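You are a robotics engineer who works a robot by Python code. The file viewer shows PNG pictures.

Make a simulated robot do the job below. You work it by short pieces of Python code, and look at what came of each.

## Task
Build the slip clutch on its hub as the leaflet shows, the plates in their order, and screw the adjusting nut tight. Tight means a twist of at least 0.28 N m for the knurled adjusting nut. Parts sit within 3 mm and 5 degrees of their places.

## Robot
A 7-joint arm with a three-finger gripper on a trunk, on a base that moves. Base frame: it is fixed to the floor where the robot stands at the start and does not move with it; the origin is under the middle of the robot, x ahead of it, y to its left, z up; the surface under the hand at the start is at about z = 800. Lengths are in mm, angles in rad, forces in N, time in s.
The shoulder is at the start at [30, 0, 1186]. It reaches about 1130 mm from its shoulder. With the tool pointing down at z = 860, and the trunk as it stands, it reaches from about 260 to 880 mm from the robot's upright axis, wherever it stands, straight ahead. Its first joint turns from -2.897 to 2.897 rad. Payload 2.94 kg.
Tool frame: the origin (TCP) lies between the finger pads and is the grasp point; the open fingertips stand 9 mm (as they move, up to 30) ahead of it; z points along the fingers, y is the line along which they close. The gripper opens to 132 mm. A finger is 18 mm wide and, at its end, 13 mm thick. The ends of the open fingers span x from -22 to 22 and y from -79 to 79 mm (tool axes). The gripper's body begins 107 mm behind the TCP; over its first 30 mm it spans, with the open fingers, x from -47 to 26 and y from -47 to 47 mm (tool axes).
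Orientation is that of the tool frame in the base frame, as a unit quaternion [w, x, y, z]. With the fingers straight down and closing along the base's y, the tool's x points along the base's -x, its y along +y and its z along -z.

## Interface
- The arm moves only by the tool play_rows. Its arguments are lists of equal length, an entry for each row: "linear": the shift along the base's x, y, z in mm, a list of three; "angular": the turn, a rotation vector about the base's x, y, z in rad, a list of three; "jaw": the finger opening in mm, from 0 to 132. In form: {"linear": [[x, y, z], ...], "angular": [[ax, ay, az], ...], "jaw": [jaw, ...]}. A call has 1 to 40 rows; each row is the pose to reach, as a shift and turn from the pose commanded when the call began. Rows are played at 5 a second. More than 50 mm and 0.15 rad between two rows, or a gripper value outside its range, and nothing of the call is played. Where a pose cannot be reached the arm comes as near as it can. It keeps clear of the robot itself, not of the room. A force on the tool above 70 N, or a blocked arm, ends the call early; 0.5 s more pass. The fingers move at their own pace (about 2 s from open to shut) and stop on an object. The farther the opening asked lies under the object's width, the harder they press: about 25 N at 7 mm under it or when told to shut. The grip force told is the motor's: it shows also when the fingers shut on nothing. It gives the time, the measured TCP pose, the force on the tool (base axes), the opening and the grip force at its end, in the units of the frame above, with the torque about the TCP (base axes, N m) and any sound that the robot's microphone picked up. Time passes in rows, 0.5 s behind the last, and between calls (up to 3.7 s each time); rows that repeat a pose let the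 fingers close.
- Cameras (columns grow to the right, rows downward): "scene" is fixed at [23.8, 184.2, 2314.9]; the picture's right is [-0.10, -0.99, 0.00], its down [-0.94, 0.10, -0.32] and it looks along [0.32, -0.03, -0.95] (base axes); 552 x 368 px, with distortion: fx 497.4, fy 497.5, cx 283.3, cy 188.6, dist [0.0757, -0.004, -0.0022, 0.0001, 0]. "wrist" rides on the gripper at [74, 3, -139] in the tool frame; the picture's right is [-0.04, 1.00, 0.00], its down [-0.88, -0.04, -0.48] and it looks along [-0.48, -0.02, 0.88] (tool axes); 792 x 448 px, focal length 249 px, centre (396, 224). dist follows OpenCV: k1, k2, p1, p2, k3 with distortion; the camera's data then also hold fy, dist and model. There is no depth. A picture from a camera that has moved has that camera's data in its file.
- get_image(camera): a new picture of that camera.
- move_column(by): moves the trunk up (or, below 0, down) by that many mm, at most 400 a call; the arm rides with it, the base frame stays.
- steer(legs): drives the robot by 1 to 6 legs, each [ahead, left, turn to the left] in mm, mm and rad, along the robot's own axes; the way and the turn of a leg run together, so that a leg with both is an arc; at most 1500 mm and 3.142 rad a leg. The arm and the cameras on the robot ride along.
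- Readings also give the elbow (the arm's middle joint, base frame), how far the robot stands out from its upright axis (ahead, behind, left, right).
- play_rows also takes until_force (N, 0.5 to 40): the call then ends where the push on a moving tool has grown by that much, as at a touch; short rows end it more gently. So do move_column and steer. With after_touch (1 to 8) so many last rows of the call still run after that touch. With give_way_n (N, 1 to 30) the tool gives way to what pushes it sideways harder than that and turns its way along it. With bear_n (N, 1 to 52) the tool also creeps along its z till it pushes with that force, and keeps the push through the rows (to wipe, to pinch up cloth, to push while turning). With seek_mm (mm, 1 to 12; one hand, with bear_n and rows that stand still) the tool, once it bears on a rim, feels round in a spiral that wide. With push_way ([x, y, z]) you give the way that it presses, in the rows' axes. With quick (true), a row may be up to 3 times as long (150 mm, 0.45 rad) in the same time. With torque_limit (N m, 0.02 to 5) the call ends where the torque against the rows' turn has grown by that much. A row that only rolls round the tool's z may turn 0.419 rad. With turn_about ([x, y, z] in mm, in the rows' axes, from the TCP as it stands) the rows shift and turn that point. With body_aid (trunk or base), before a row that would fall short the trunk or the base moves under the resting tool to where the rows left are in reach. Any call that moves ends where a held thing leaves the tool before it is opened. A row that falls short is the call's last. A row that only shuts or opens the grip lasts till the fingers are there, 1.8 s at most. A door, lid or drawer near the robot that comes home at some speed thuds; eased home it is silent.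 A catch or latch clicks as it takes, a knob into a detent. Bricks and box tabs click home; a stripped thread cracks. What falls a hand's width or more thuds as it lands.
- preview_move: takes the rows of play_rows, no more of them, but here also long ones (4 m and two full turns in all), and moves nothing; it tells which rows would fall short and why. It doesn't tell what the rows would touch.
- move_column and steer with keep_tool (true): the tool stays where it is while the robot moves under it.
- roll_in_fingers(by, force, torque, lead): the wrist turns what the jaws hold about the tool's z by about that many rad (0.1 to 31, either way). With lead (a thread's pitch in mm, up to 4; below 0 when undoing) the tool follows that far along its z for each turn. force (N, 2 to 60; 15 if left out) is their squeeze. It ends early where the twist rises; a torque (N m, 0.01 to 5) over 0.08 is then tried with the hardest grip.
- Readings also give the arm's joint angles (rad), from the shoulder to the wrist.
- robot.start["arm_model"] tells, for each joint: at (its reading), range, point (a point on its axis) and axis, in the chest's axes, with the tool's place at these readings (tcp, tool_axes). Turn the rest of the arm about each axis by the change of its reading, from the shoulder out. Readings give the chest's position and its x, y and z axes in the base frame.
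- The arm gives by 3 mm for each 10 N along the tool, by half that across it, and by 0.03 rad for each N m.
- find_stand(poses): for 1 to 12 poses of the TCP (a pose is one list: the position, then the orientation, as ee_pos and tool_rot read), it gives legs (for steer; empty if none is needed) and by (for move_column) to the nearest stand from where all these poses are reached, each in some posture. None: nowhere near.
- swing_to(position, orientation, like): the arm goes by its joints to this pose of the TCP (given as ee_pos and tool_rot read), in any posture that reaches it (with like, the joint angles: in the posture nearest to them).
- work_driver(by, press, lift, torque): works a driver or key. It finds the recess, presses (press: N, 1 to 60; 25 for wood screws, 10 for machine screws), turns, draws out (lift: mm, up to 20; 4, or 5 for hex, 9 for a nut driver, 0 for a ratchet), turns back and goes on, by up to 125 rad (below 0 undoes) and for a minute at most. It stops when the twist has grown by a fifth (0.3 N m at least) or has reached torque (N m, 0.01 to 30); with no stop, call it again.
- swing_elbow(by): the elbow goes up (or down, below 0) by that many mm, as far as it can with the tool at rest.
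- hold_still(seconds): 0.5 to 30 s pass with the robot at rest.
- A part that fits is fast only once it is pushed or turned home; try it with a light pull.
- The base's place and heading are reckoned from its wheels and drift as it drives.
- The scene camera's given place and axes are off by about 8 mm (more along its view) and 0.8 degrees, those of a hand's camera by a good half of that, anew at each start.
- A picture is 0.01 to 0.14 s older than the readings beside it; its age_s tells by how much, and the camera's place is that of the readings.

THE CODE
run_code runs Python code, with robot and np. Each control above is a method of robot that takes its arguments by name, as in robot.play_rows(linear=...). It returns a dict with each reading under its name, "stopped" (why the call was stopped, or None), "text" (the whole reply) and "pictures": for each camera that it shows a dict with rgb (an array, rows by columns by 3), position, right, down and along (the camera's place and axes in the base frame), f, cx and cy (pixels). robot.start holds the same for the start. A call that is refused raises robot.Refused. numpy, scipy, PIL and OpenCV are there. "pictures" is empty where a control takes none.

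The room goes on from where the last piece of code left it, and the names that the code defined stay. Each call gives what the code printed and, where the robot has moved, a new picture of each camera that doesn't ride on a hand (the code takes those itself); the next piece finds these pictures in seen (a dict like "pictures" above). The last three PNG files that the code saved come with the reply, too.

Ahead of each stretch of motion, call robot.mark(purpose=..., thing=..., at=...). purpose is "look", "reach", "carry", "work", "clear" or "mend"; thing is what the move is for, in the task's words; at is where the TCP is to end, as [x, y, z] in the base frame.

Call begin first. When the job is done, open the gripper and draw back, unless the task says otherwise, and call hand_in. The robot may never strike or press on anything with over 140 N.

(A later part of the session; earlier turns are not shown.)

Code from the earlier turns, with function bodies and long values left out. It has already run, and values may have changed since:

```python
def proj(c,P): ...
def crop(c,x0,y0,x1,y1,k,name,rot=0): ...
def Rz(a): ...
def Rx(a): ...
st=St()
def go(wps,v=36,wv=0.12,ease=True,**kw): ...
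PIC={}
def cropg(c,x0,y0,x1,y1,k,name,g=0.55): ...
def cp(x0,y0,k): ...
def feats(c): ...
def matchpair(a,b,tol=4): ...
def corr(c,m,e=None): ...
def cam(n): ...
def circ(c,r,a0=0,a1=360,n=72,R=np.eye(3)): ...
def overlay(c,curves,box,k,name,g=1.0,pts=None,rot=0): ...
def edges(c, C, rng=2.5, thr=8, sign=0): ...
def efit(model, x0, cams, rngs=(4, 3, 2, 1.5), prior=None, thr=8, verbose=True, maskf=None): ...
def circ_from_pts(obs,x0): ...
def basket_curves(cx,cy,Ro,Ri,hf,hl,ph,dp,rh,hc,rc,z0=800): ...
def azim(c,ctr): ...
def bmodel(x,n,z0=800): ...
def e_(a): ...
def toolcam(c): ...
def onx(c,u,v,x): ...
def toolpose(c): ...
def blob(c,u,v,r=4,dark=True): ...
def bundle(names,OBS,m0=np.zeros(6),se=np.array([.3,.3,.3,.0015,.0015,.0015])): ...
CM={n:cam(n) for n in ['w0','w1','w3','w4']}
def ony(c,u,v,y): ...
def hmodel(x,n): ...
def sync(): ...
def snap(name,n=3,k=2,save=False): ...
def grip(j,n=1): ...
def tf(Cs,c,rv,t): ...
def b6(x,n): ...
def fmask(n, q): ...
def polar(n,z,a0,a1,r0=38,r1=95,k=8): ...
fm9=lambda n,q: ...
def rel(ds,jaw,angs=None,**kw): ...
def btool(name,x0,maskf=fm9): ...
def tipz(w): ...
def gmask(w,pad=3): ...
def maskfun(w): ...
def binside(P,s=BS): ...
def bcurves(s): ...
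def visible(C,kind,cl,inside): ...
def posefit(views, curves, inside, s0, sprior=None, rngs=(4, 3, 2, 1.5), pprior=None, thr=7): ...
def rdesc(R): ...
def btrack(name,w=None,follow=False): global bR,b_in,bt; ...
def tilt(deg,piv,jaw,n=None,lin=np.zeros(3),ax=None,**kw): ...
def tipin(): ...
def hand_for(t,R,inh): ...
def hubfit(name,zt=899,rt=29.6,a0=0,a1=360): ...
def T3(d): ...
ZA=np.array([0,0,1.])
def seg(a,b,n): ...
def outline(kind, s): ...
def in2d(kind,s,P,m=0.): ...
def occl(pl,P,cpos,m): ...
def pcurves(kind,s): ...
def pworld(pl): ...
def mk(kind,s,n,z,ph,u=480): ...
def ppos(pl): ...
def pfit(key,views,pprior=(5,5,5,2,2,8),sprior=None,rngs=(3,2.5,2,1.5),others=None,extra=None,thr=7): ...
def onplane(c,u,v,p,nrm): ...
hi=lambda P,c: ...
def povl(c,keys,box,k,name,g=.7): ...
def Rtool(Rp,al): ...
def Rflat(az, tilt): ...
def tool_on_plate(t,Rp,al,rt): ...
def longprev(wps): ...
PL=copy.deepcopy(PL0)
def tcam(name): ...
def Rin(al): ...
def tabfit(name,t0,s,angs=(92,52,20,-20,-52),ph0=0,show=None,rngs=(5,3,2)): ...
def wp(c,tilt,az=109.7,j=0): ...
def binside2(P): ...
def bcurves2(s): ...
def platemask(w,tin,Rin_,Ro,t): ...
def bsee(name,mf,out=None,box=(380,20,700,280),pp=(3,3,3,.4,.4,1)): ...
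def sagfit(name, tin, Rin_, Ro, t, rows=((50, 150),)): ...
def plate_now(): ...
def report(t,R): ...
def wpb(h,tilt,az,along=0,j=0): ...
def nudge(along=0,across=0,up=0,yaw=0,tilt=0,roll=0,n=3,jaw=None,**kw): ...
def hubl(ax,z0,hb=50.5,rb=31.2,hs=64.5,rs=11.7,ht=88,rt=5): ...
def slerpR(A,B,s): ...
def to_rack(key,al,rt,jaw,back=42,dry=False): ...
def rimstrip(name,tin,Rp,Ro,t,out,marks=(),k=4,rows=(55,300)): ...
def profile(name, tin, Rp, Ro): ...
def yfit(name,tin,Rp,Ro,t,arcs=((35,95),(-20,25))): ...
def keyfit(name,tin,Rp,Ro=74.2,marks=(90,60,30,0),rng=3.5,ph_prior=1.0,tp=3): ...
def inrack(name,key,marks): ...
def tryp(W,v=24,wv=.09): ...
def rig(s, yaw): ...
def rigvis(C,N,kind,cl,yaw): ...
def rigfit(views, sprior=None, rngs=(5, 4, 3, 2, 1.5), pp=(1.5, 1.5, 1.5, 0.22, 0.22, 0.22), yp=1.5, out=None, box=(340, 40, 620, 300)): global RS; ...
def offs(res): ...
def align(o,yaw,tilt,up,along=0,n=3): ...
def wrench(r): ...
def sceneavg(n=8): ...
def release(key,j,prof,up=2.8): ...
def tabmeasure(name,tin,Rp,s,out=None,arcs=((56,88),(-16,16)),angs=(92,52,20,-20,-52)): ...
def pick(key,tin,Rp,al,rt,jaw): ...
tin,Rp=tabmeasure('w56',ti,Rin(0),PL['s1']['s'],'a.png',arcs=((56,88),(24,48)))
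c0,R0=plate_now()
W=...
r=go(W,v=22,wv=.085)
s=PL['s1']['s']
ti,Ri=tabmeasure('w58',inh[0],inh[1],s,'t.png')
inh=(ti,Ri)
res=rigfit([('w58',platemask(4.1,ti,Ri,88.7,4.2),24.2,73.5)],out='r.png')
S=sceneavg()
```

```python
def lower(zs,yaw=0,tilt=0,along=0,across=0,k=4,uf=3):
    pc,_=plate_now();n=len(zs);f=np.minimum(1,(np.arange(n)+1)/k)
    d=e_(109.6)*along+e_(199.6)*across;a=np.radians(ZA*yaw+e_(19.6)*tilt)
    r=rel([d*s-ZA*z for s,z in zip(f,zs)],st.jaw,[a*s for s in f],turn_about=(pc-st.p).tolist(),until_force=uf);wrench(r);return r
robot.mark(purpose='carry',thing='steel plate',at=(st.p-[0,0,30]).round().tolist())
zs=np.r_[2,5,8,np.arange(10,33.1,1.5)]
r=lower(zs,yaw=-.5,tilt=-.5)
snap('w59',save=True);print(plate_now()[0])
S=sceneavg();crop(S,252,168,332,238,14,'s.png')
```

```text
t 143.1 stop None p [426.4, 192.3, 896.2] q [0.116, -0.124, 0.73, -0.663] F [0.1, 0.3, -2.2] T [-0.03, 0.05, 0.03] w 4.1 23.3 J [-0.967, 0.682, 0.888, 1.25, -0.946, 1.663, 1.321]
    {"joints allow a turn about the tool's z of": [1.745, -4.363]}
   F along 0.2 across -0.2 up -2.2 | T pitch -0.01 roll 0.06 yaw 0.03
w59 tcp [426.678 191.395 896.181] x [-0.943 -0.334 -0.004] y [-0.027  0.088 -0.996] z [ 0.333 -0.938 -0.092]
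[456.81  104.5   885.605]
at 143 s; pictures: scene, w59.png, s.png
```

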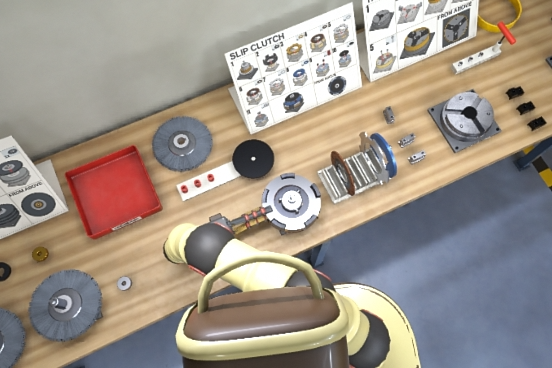

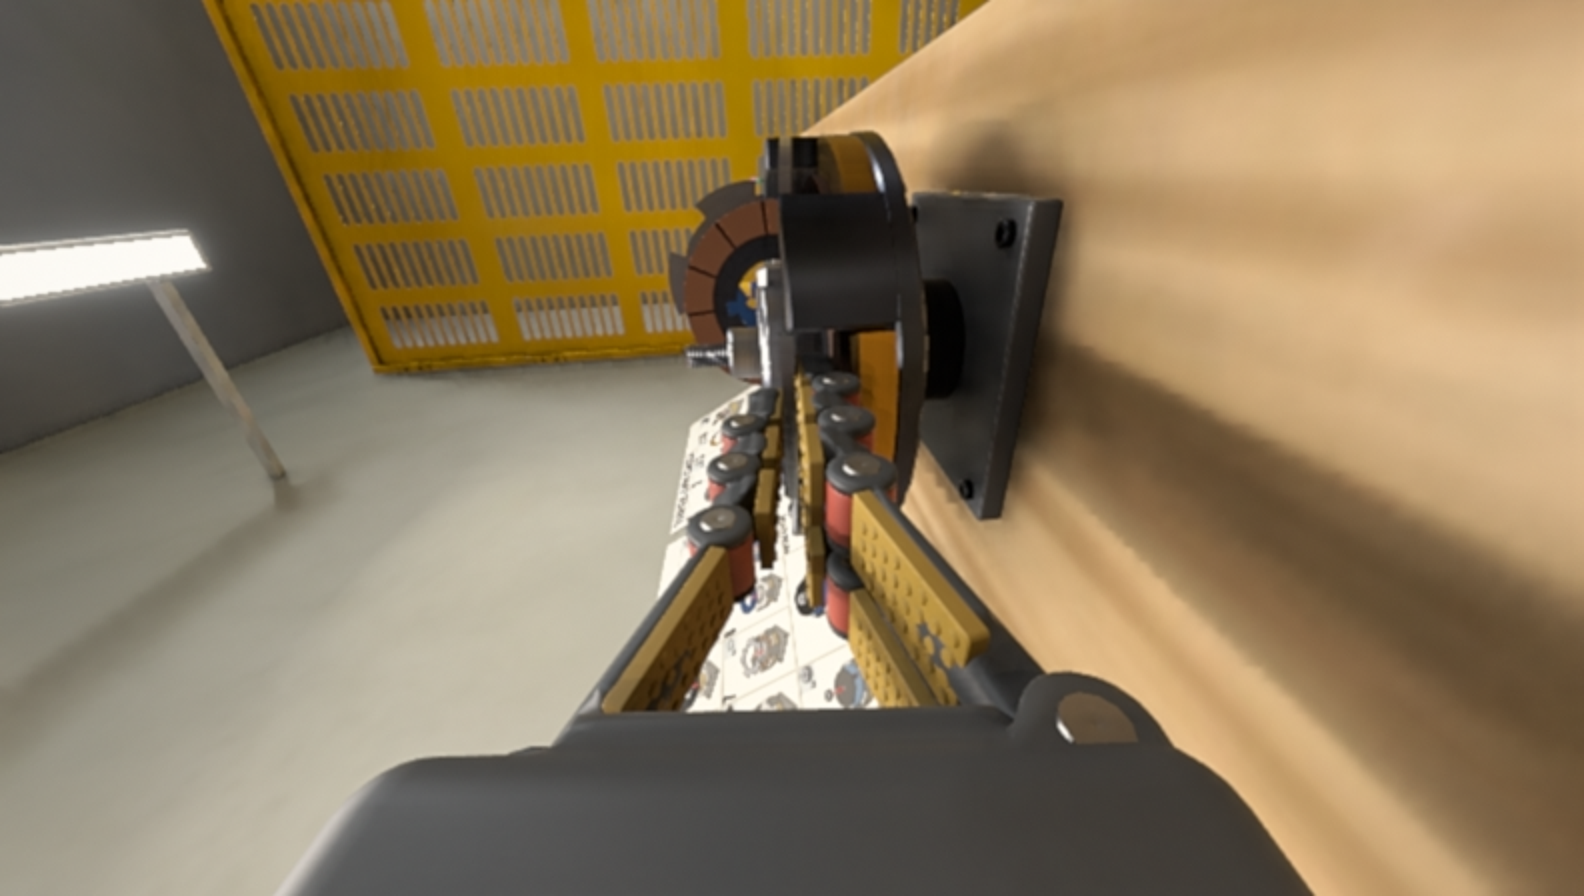

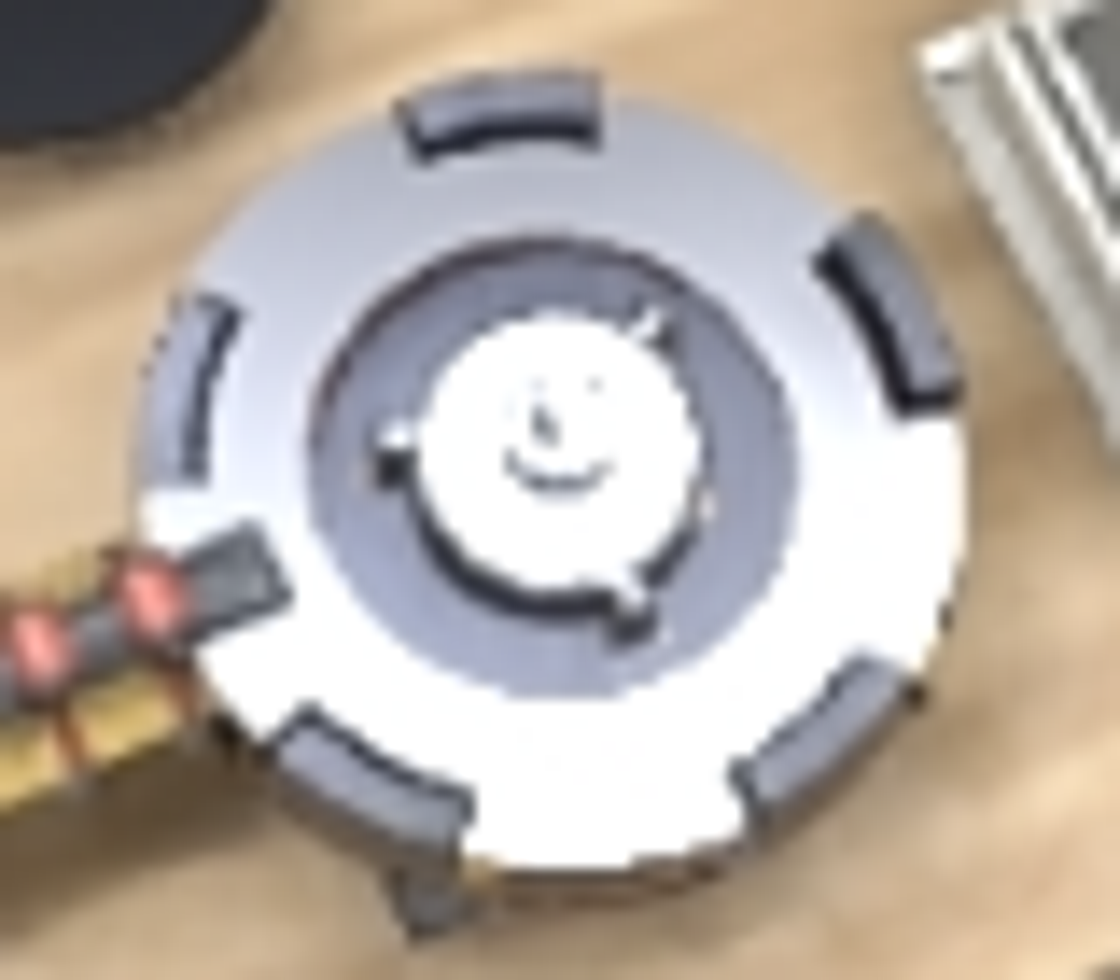

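```python
PROF=((2,0),(6,0),(11,0),(16,1),(20,2.5),(24,3.5),(28,4),(33,4),(41,3),(52,0),(60,-3))
release('s1',10,PROF,up=2.4);wrench(st.r)
snap('w60',save=True)
S=sceneavg();crop(S,252,168,332,238,14,'s.png')
cropg(CM['w60'],330,50,560,280,6,'c.png',.7)
```

```text
t 147.7 stop None p [406.1, 248.4, 901.2] q [0.114, -0.126, 0.733, -0.659] F [0.6, -0.1, 0.2] T [-0.03, -0.01, -0.03] w 9.5 0.0 J [-1.051, 0.73, 0.834, 1.182, -0.869, 1.721, 1.274]
    {"joints allow a turn about the tool's z of": [1.745, -4.363]}
chest axes: [[1.0, 0.0, -0.0032], [0.0, 1.0, -0.005], [0.0032, 0.005, 1.0]]
   F along -0.3 across -0.5 up 0.2 | T pitch -0.03 roll 0.00 yaw -0.03
w60 tcp [406.08  248.281 901.168] x [-0.943 -0.334  0.   ] y [-0.035  0.098 -0.995] z [ 0.332 -0.937 -0.104]
at 148 s; pictures: scene, w60.png, s.png, c.png
```

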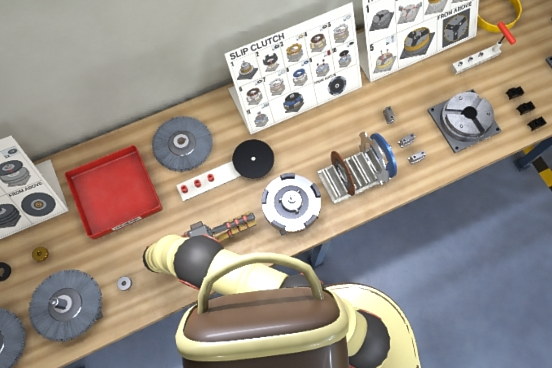

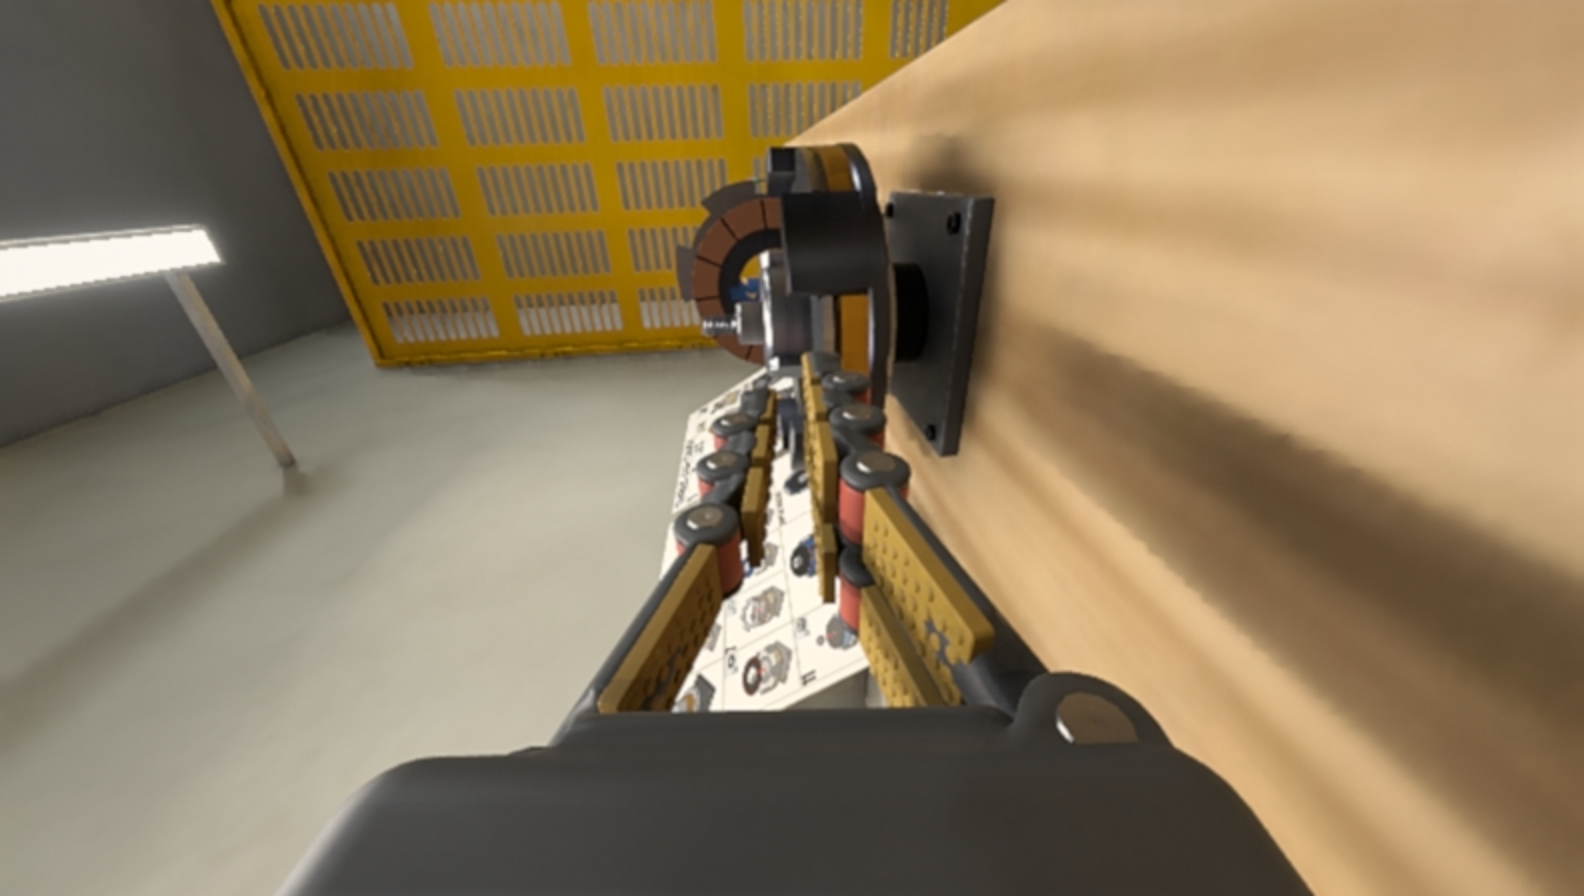

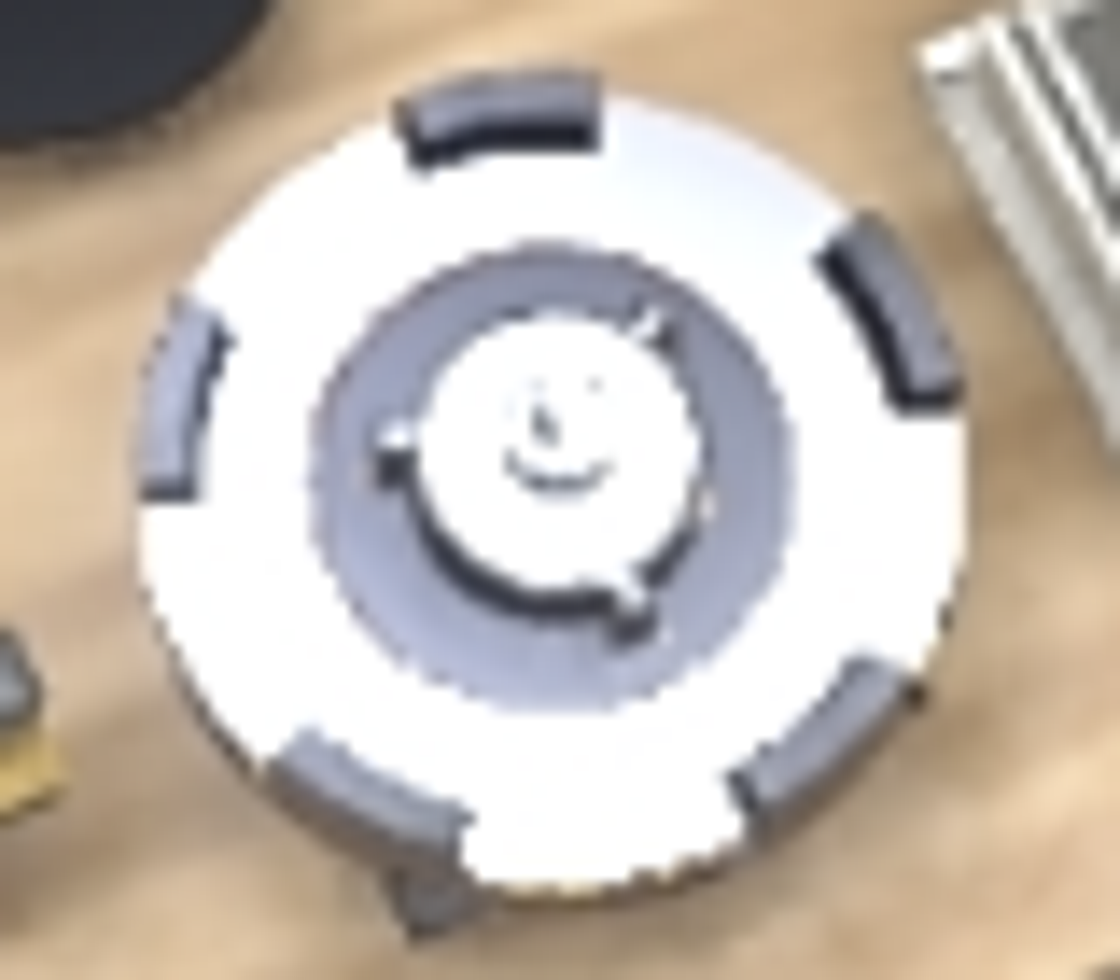

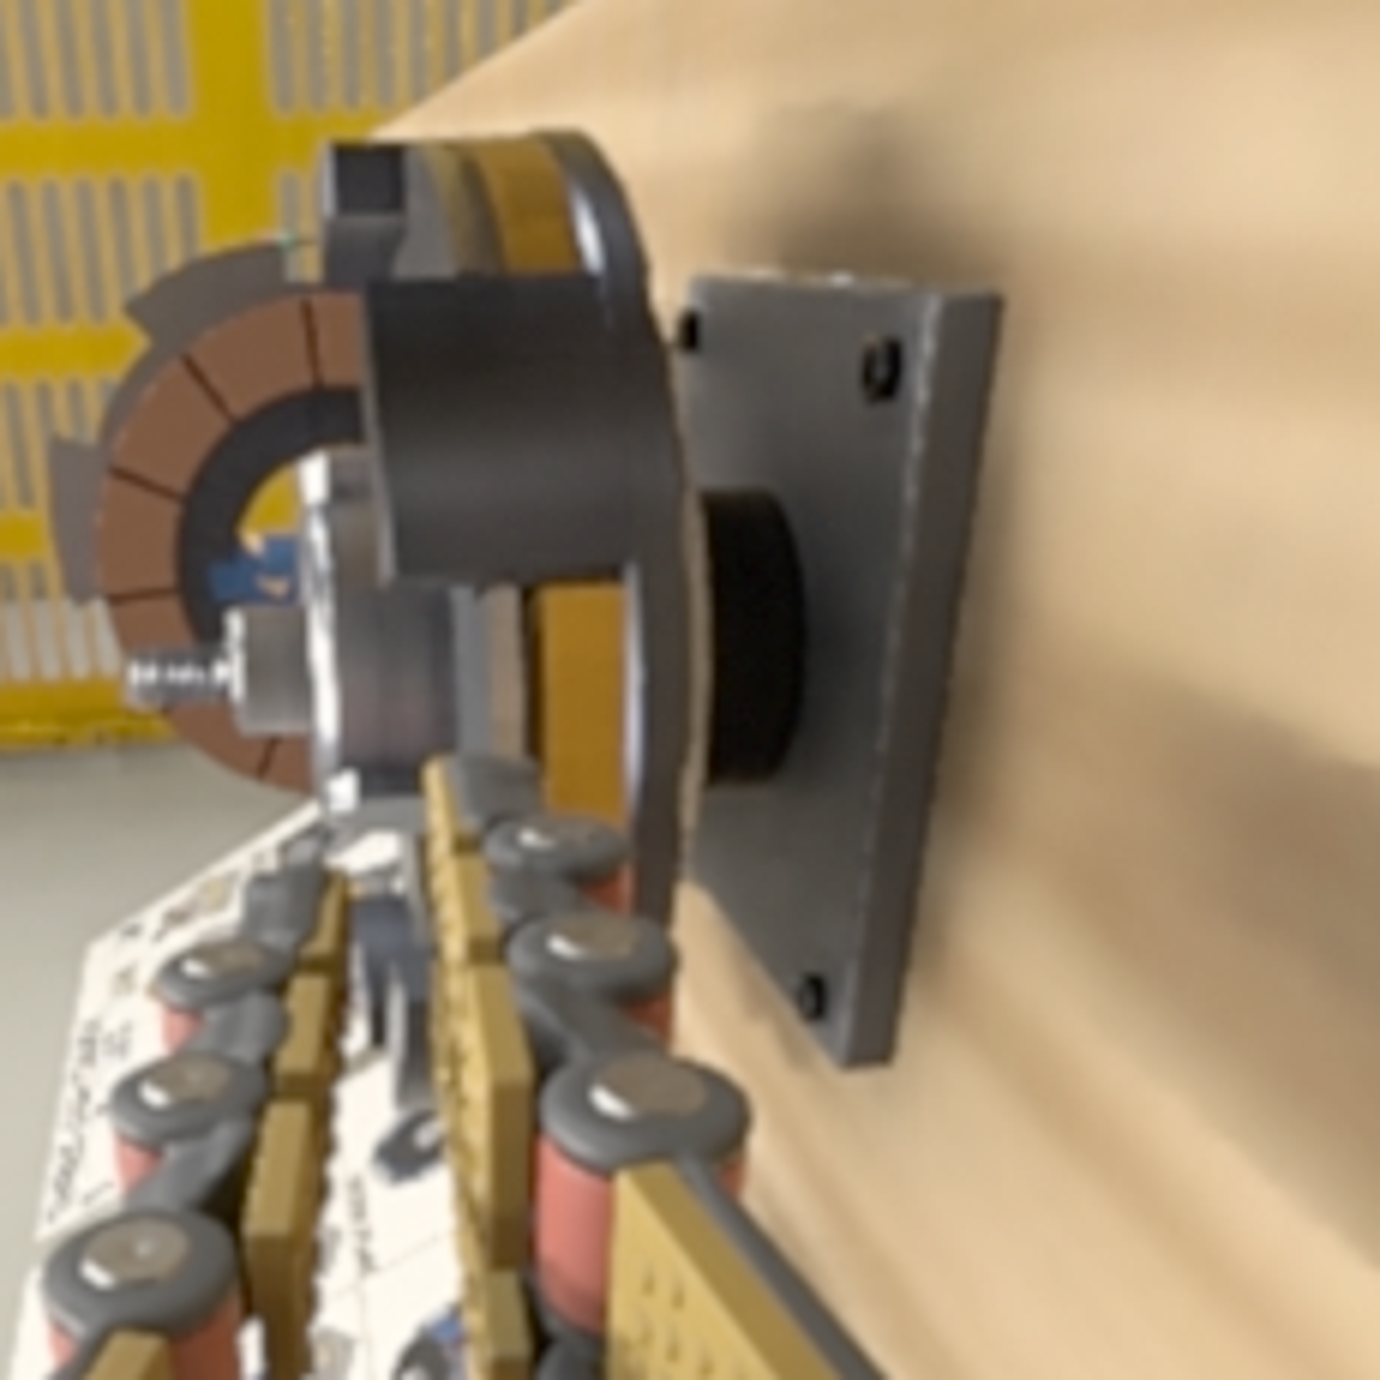

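```python
del PL['s1']
to_rack('f2',30.1,75.5,22,dry=True)
pg,Rg=tool_on_plate(PL['f2']['t'],PL['f2']['R'],30.1,75.5);print(pg,Rg[:,2])
to_rack('f2',30.1,75.5,22)
snap('w61',save=True)
ti,Ri=inrack('w61','f2',0);print(ti,Ri)
ti,Ri=yfit('w61',ti,Ri,74.2,4.2)
ti,Ri=keyfit('w61',ti,Ri)
print(ti,Ri)
rimstrip('w61',ti,Ri,74.2,4.2,'t.png',marks=(90,60,30,0),k=6)
```

```text
every row is in reach
[501.971 -73.419 951.647] [ 0.392  0.139 -0.909]
every row is in reach
t 152.7 stop None p [485.4, -79.5, 989.8] q [0.21, -0.163, 0.963, 0.034] F [0.5, -1.1, 1.0] T [0.04, 0.02, 0.0] w 21.7 0.0 J [0.323, -0.199, 0.712, 2.04, 0.846, 0.347, -1.429]
    {"joints allow a turn about the tool's z of": [4.887, -1.92]}
w61 tcp [485.462 -81.078 989.739] x [-0.857 -0.3   -0.418] y [-0.328  0.945 -0.005] z [ 0.396  0.133 -0.909]
[ -0.418   2.508 117.664] [[-0.503  0.864 -0.003]
 [-0.004 -0.006 -1.   ]
 [-0.864 -0.503  0.007]]
fit [-0.067  0.266  0.082  3.836] n 84 med 0.1 sd [0.204 0.188 0.053 0.07 ]
keyfit [ 0.35  -1.884  0.206] res [ 0.16  0.01 -0.06 -0.07 -0.12  0.09] sd [0.198 0.449 0.187]
[ -0.068   2.441 115.78 ] [[-0.5    0.866 -0.002]
 [-0.001 -0.003 -1.   ]
 [-0.866 -0.5    0.002]]
at 153 s; pictures: scene, w61.png, t.png
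```

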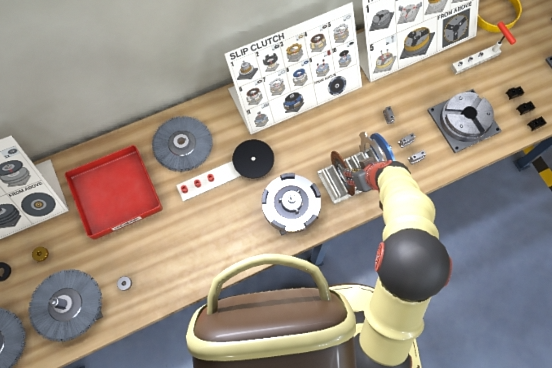

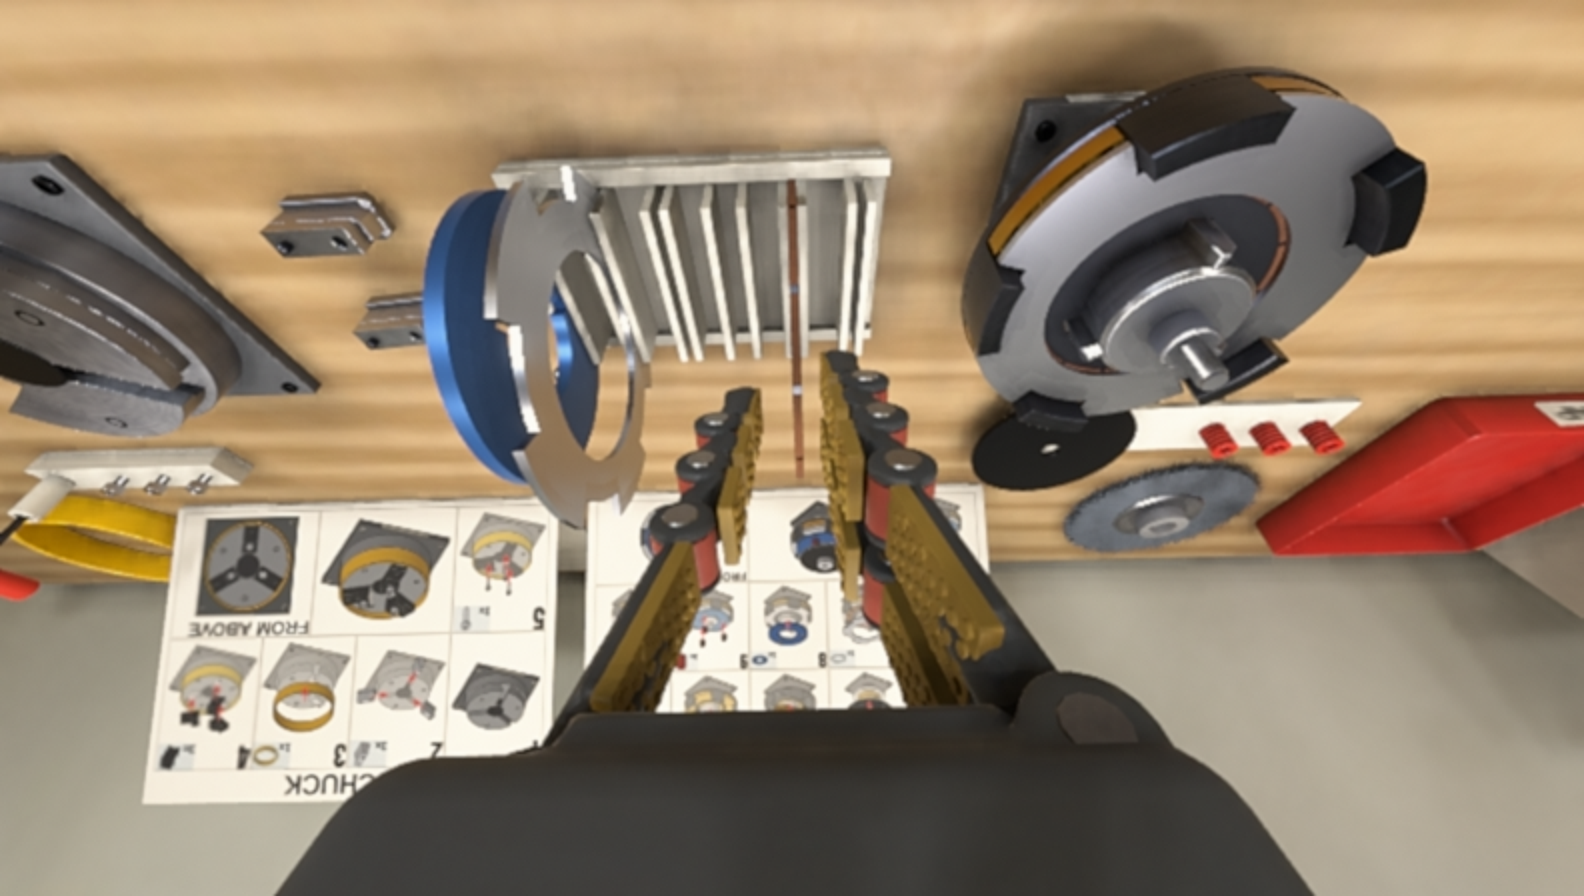

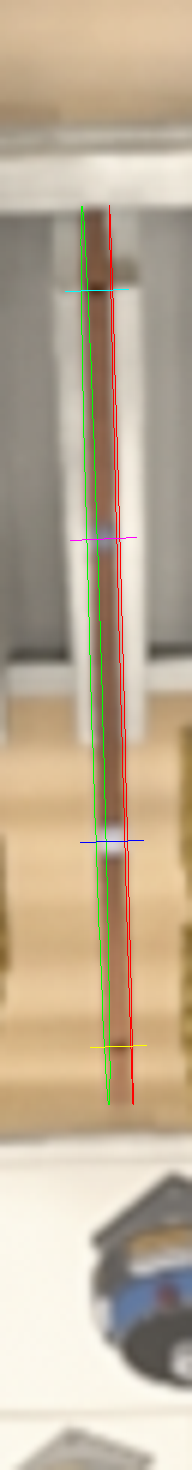

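```python
for n in ['w29','w30','w31','w58']:
    c=CM[n];u=proj(c,PL['f2']['t'][None])[0];print(n,u,np.round(PIC[n]['p']))
povl(CM['w58'],['f2'],(335,75,455,200),9,'a.png')
cropg(CM['w58'],335,75,455,200,9,'b.png',.6)
u=proj(CM['w29'],PL['f2']['t'][None])[0].astype(int)
povl(CM['w29'],['f2','bl'],(max(0,u[0]-110),max(0,u[1]-70),u[0]+70,u[1]+80),7,'c.png')
```

```text
w29 [425.501 159.959] [ 543.  -96. 1032.]
w30 [430.745 176.588] [543. -95. 968.]
w31 [430.777 176.548] [543. -95. 968.]
w58 [403.786 147.389] [425. 193. 930.]
at 153 s; pictures: a.png, b.png, c.png
```

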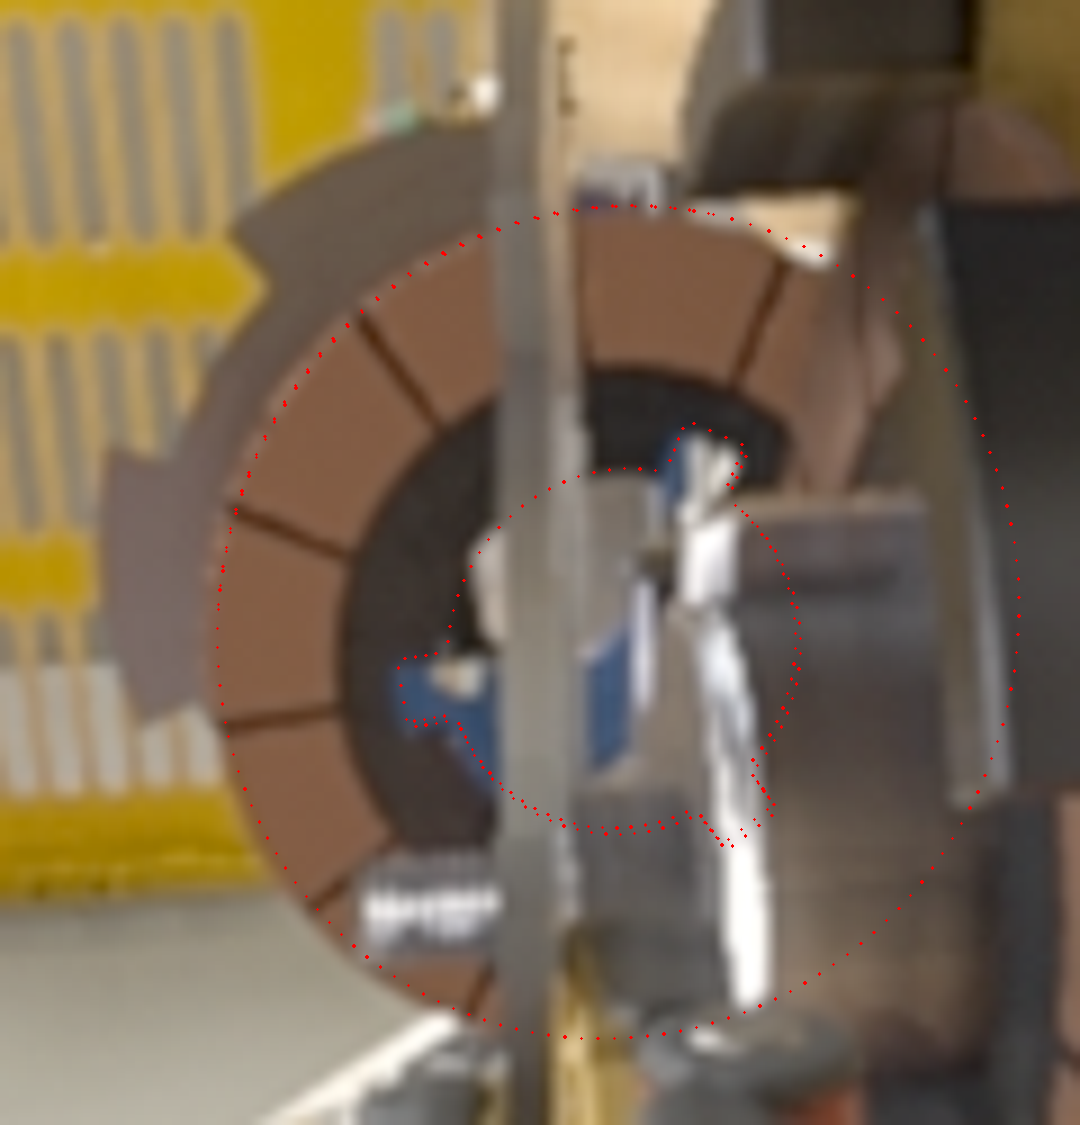

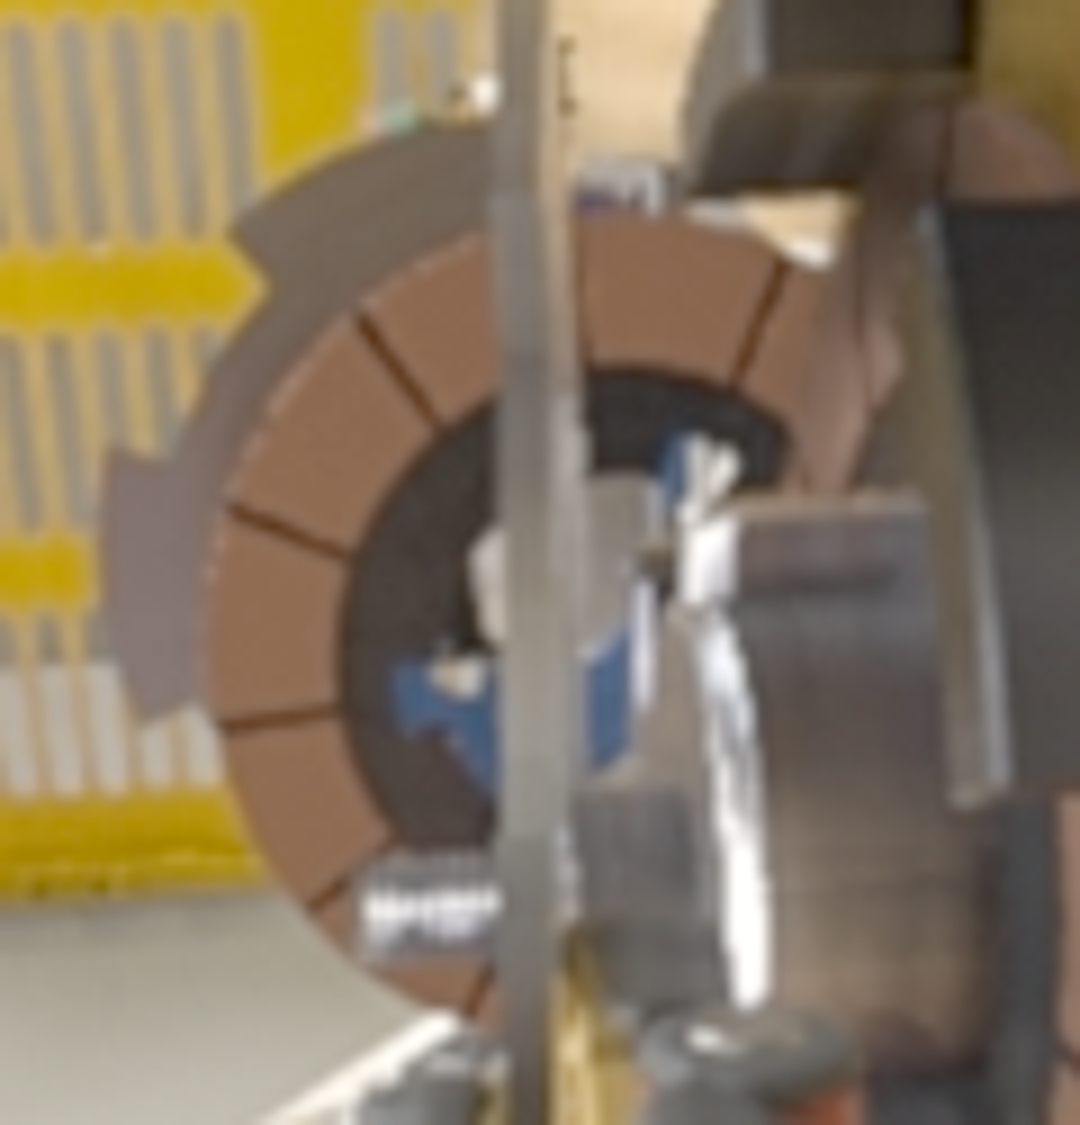

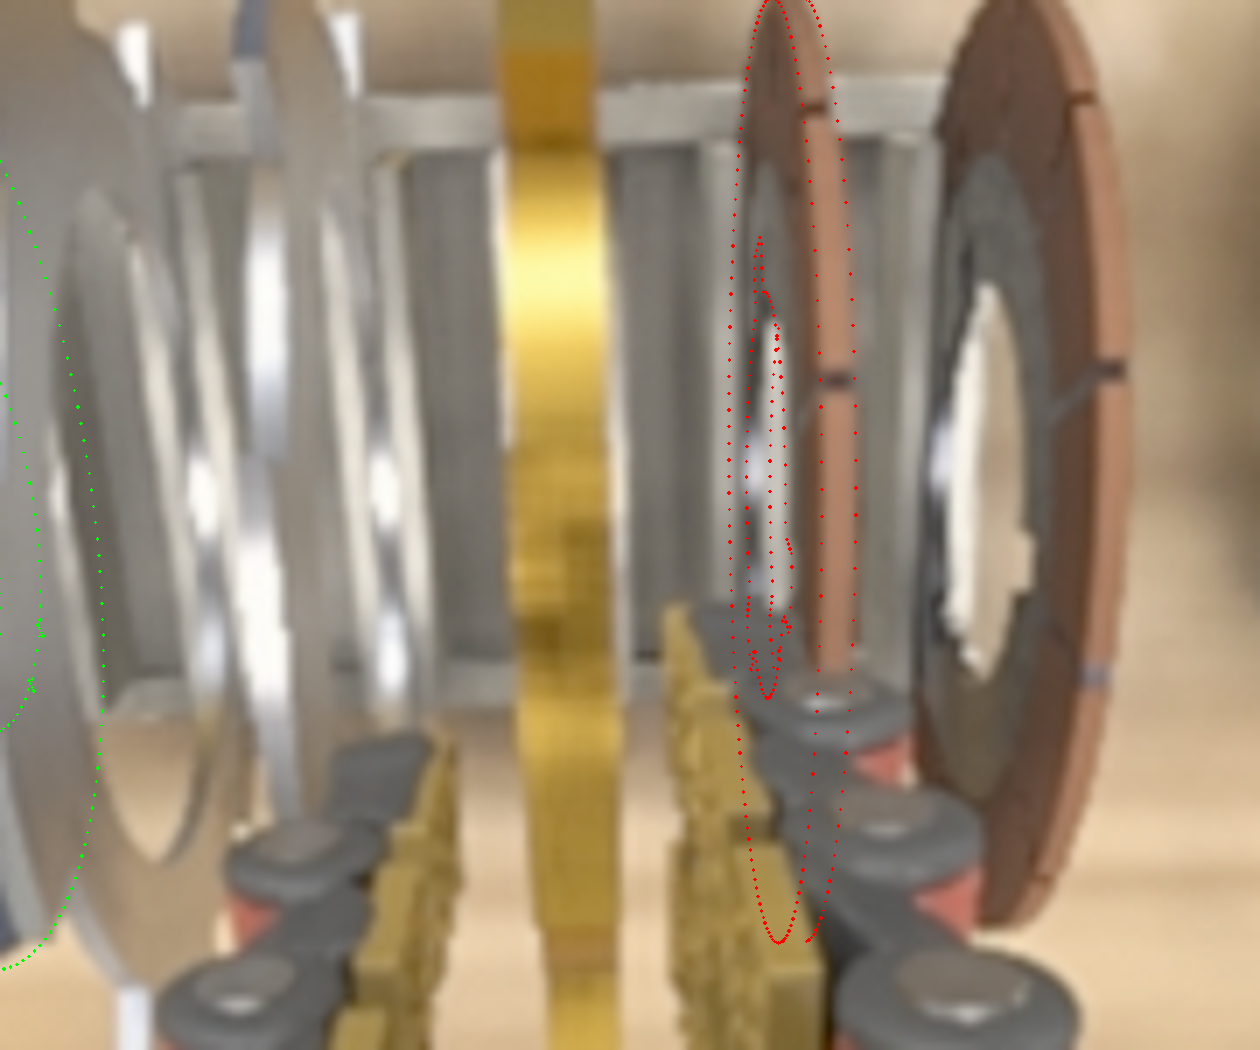

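```python
tin=pick('f2',ti,Ri,30.1,75.5,22);wrench(st.r)
snap('w62',save=True)
ti,Ri=yfit('w62',tin,Rin(30.1),74.2,4.2)
ti,Ri=keyfit('w62',ti,Ri,marks=(90,60,30))
print(ti,Ri)
rimstrip('w62',ti,Ri,74.2,4.2,'t.png',marks=(90,60,30,0),k=6)
```

```text
t 154.3 stop None p [501.4, -72.7, 953.5] q [0.21, -0.163, 0.963, 0.034] F [1.2, 0.5, 0.1] T [-0.03, -0.01, 0.0] w 21.7 0.1 J [0.291, -0.178, 0.845, 1.939, 0.962, 0.302, -1.524]
    {"joints allow a turn about the tool's z of": [5.061, -1.92]}
t 155.8 stop None p [501.6, -72.3, 952.7] q [0.213, -0.163, 0.963, 0.038] F [0.8, -0.8, 0.0] T [-0.01, -0.06, 0.02] w 3.8 23.5 J [0.297, -0.187, 0.855, 1.934, 0.974, 0.311, -1.536]
    {'mean force': [0.17, 0.02, 0.0], "joints allow a turn about the tool's z of": [5.061, -1.92]}
in tool [-0.019 -0.957 74.201]
t 158.5 stop None p [501.0, -71.2, 1003.1] q [0.21, -0.163, 0.963, 0.038] F [-0.2, 0.0, -2.4] T [-0.02, 0.07, -0.01] w 3.8 23.0 J [0.295, -0.171, 0.66, 2.032, 0.778, 0.367, -1.328]
    {"joints allow a turn about the tool's z of": [4.538, -1.92]}
   F along 0.1 across 0.2 up -2.4 | T pitch 0.00 roll 0.07 yaw -0.01
w62 tcp [ 499.006  -72.121 1002.928] x [-0.859 -0.299 -0.416] y [-0.33   0.944  0.004] z [ 0.391  0.141 -0.909]
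fit [-0.356  0.357 -0.267  3.682] n 72 med 0.16 sd [0.205 0.193 0.059 0.076]
keyfit [0.483 0.524 0.179] res [-0.06 -0.19  0.49  0.12 -0.14] sd [0.168 0.448 0.199]
[ 0.463 -0.356 74.726] [[-0.499  0.867 -0.005]
 [ 0.008 -0.001 -1.   ]
 [-0.867 -0.499 -0.006]]
at 159 s; pictures: scene, w62.png, t.png
```

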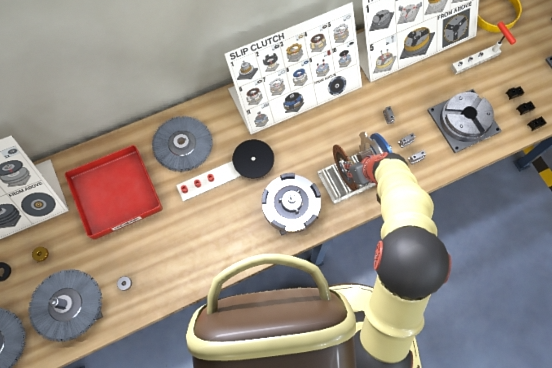

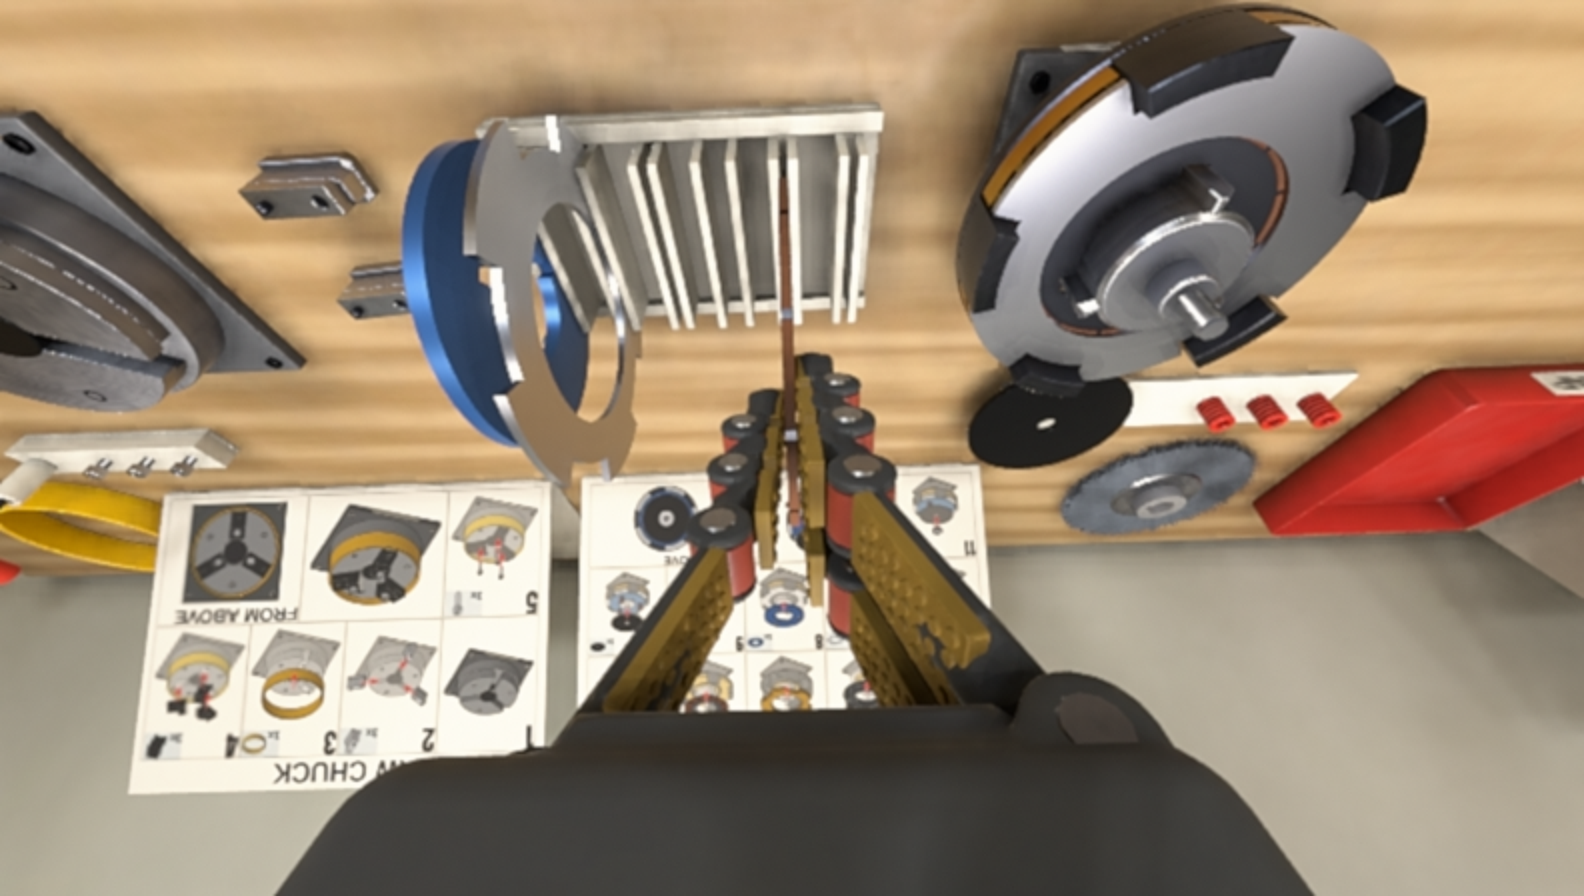

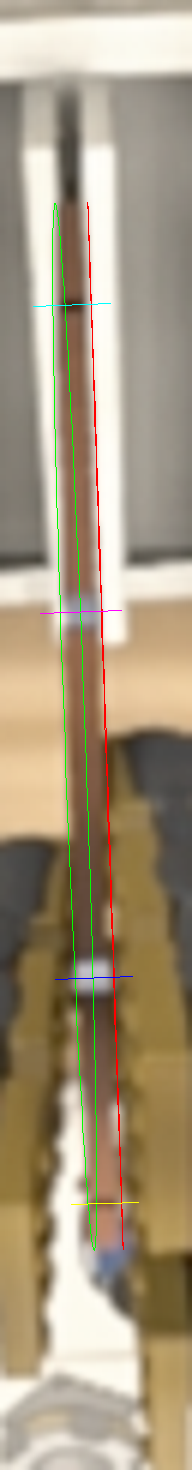

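```python
inh=(np.array([.4,1.2,74.7]),Rx(-1.3)@Rin(30.1)@Rz(.1))
print(plate_now())
W=[wp([520,-34,965],78,112),wp([500,20,1012],58,112),wp([478,66,1012],36,100),wp([462,98,982],15,84),wp([456.4,106,960],7,79.5),wp([456.2,106.8,921],7,79.5)]
for w in W: print(w[0],w[1][:,2])
print(tryp(W,22,.085))
```

```text
(array([527.489, -60.593, 934.829]), array([[ 0.097, -0.936,  0.339],
       [ 0.009, -0.34 , -0.94 ],
       [ 0.995,  0.095, -0.025]]))
[ 478.03   -34.462 1026.806] [ 0.571 -0.007 -0.821]
[ 451.215   38.677 1065.413] [ 0.661 -0.26  -0.704]
[ 434.682  111.138 1052.84 ] [ 0.587 -0.61  -0.532]
[ 432.788  164.141 1000.809] [ 0.397 -0.887 -0.236]
[432.006 176.089 968.613] [ 0.332 -0.938 -0.099]
[431.806 176.889 929.613] [ 0.332 -0.938 -0.099]
(24, 'every row is in reach')
at 159 s; pictures: scene
```

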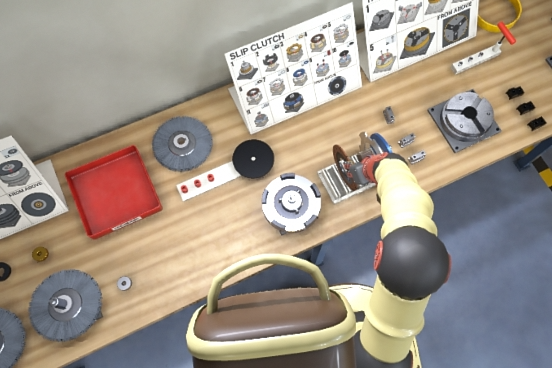

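```python
robot.mark(purpose='carry',thing='friction plate',at=[432,177,900])
r=go(W,v=22,wv=.085);wrench(r)
snap('w63',save=False)
ti,Ri=yfit('w63',inh[0],inh[1],74.2,4.2)
ti,Ri=keyfit('w63',ti,Ri,marks=(90,60,30))
print(ti,Ri);inh=(ti,Ri)
rimstrip('w63',ti,Ri,74.2,4.2,'t.png',marks=(90,60,30,0),k=6)
res=rigfit([('w63',platemask(3.8,ti,Ri,74.2,4.2),28.4,73.5)],out='r.png')
o=offs(res[-1]);print(plate_now()[0])
S=sceneavg();crop(S,262,172,322,232,18,'s.png')
```

```text
t 164.2 stop None p [433.0, 176.9, 929.5] q [0.117, -0.129, 0.731, -0.66] F [0.8, 0.9, -2.3] T [0.15, 0.05, 0.02] w 3.8 23.1 J [-0.942, 0.798, 0.433, 1.67, 2.171, -1.599, -1.766]
    {"joints allow a turn about the tool's z of": [4.887, -1.222]}
   F along 0.6 across -1.1 up -2.3 | T pitch 0.16 roll -0.00 yaw 0.02
w63 tcp [433.052 177.949 929.095] x [-0.939 -0.343  0.001] y [-0.036  0.097 -0.995] z [ 0.341 -0.934 -0.104]
fit [ 0.563 -0.239 -0.225  4.337] n 69 med 0.2 sd [0.289 0.261 0.07  0.09 ]
keyfit [-0.197  1.312  0.068] res [ 0.41 -3.44  0.19 -0.1  -0.03] sd [0.179 0.411 0.234]
[ 0.203  1.763 76.012] [[-0.499  0.867 -0.004]
 [-0.021 -0.017 -1.   ]
 [-0.866 -0.499  0.027]]
w63 hub seen [457.713 104.983 851.769] rot [-0.09   0.113 -0.017] basket yaw 73.8 n 141 sd [0.13 0.2  0.18]
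med px 0.14
plate on hub: {'along': 1.5, 'across': -1.5, 'up': 67.7, 'tilt': 7.5, 'roll': -0.2, 'yaw': 79.9} basket yaw 73.8
[458.703 107.024 919.468]
at 164 s; pictures: scene, t.png, r.png, s.png
```

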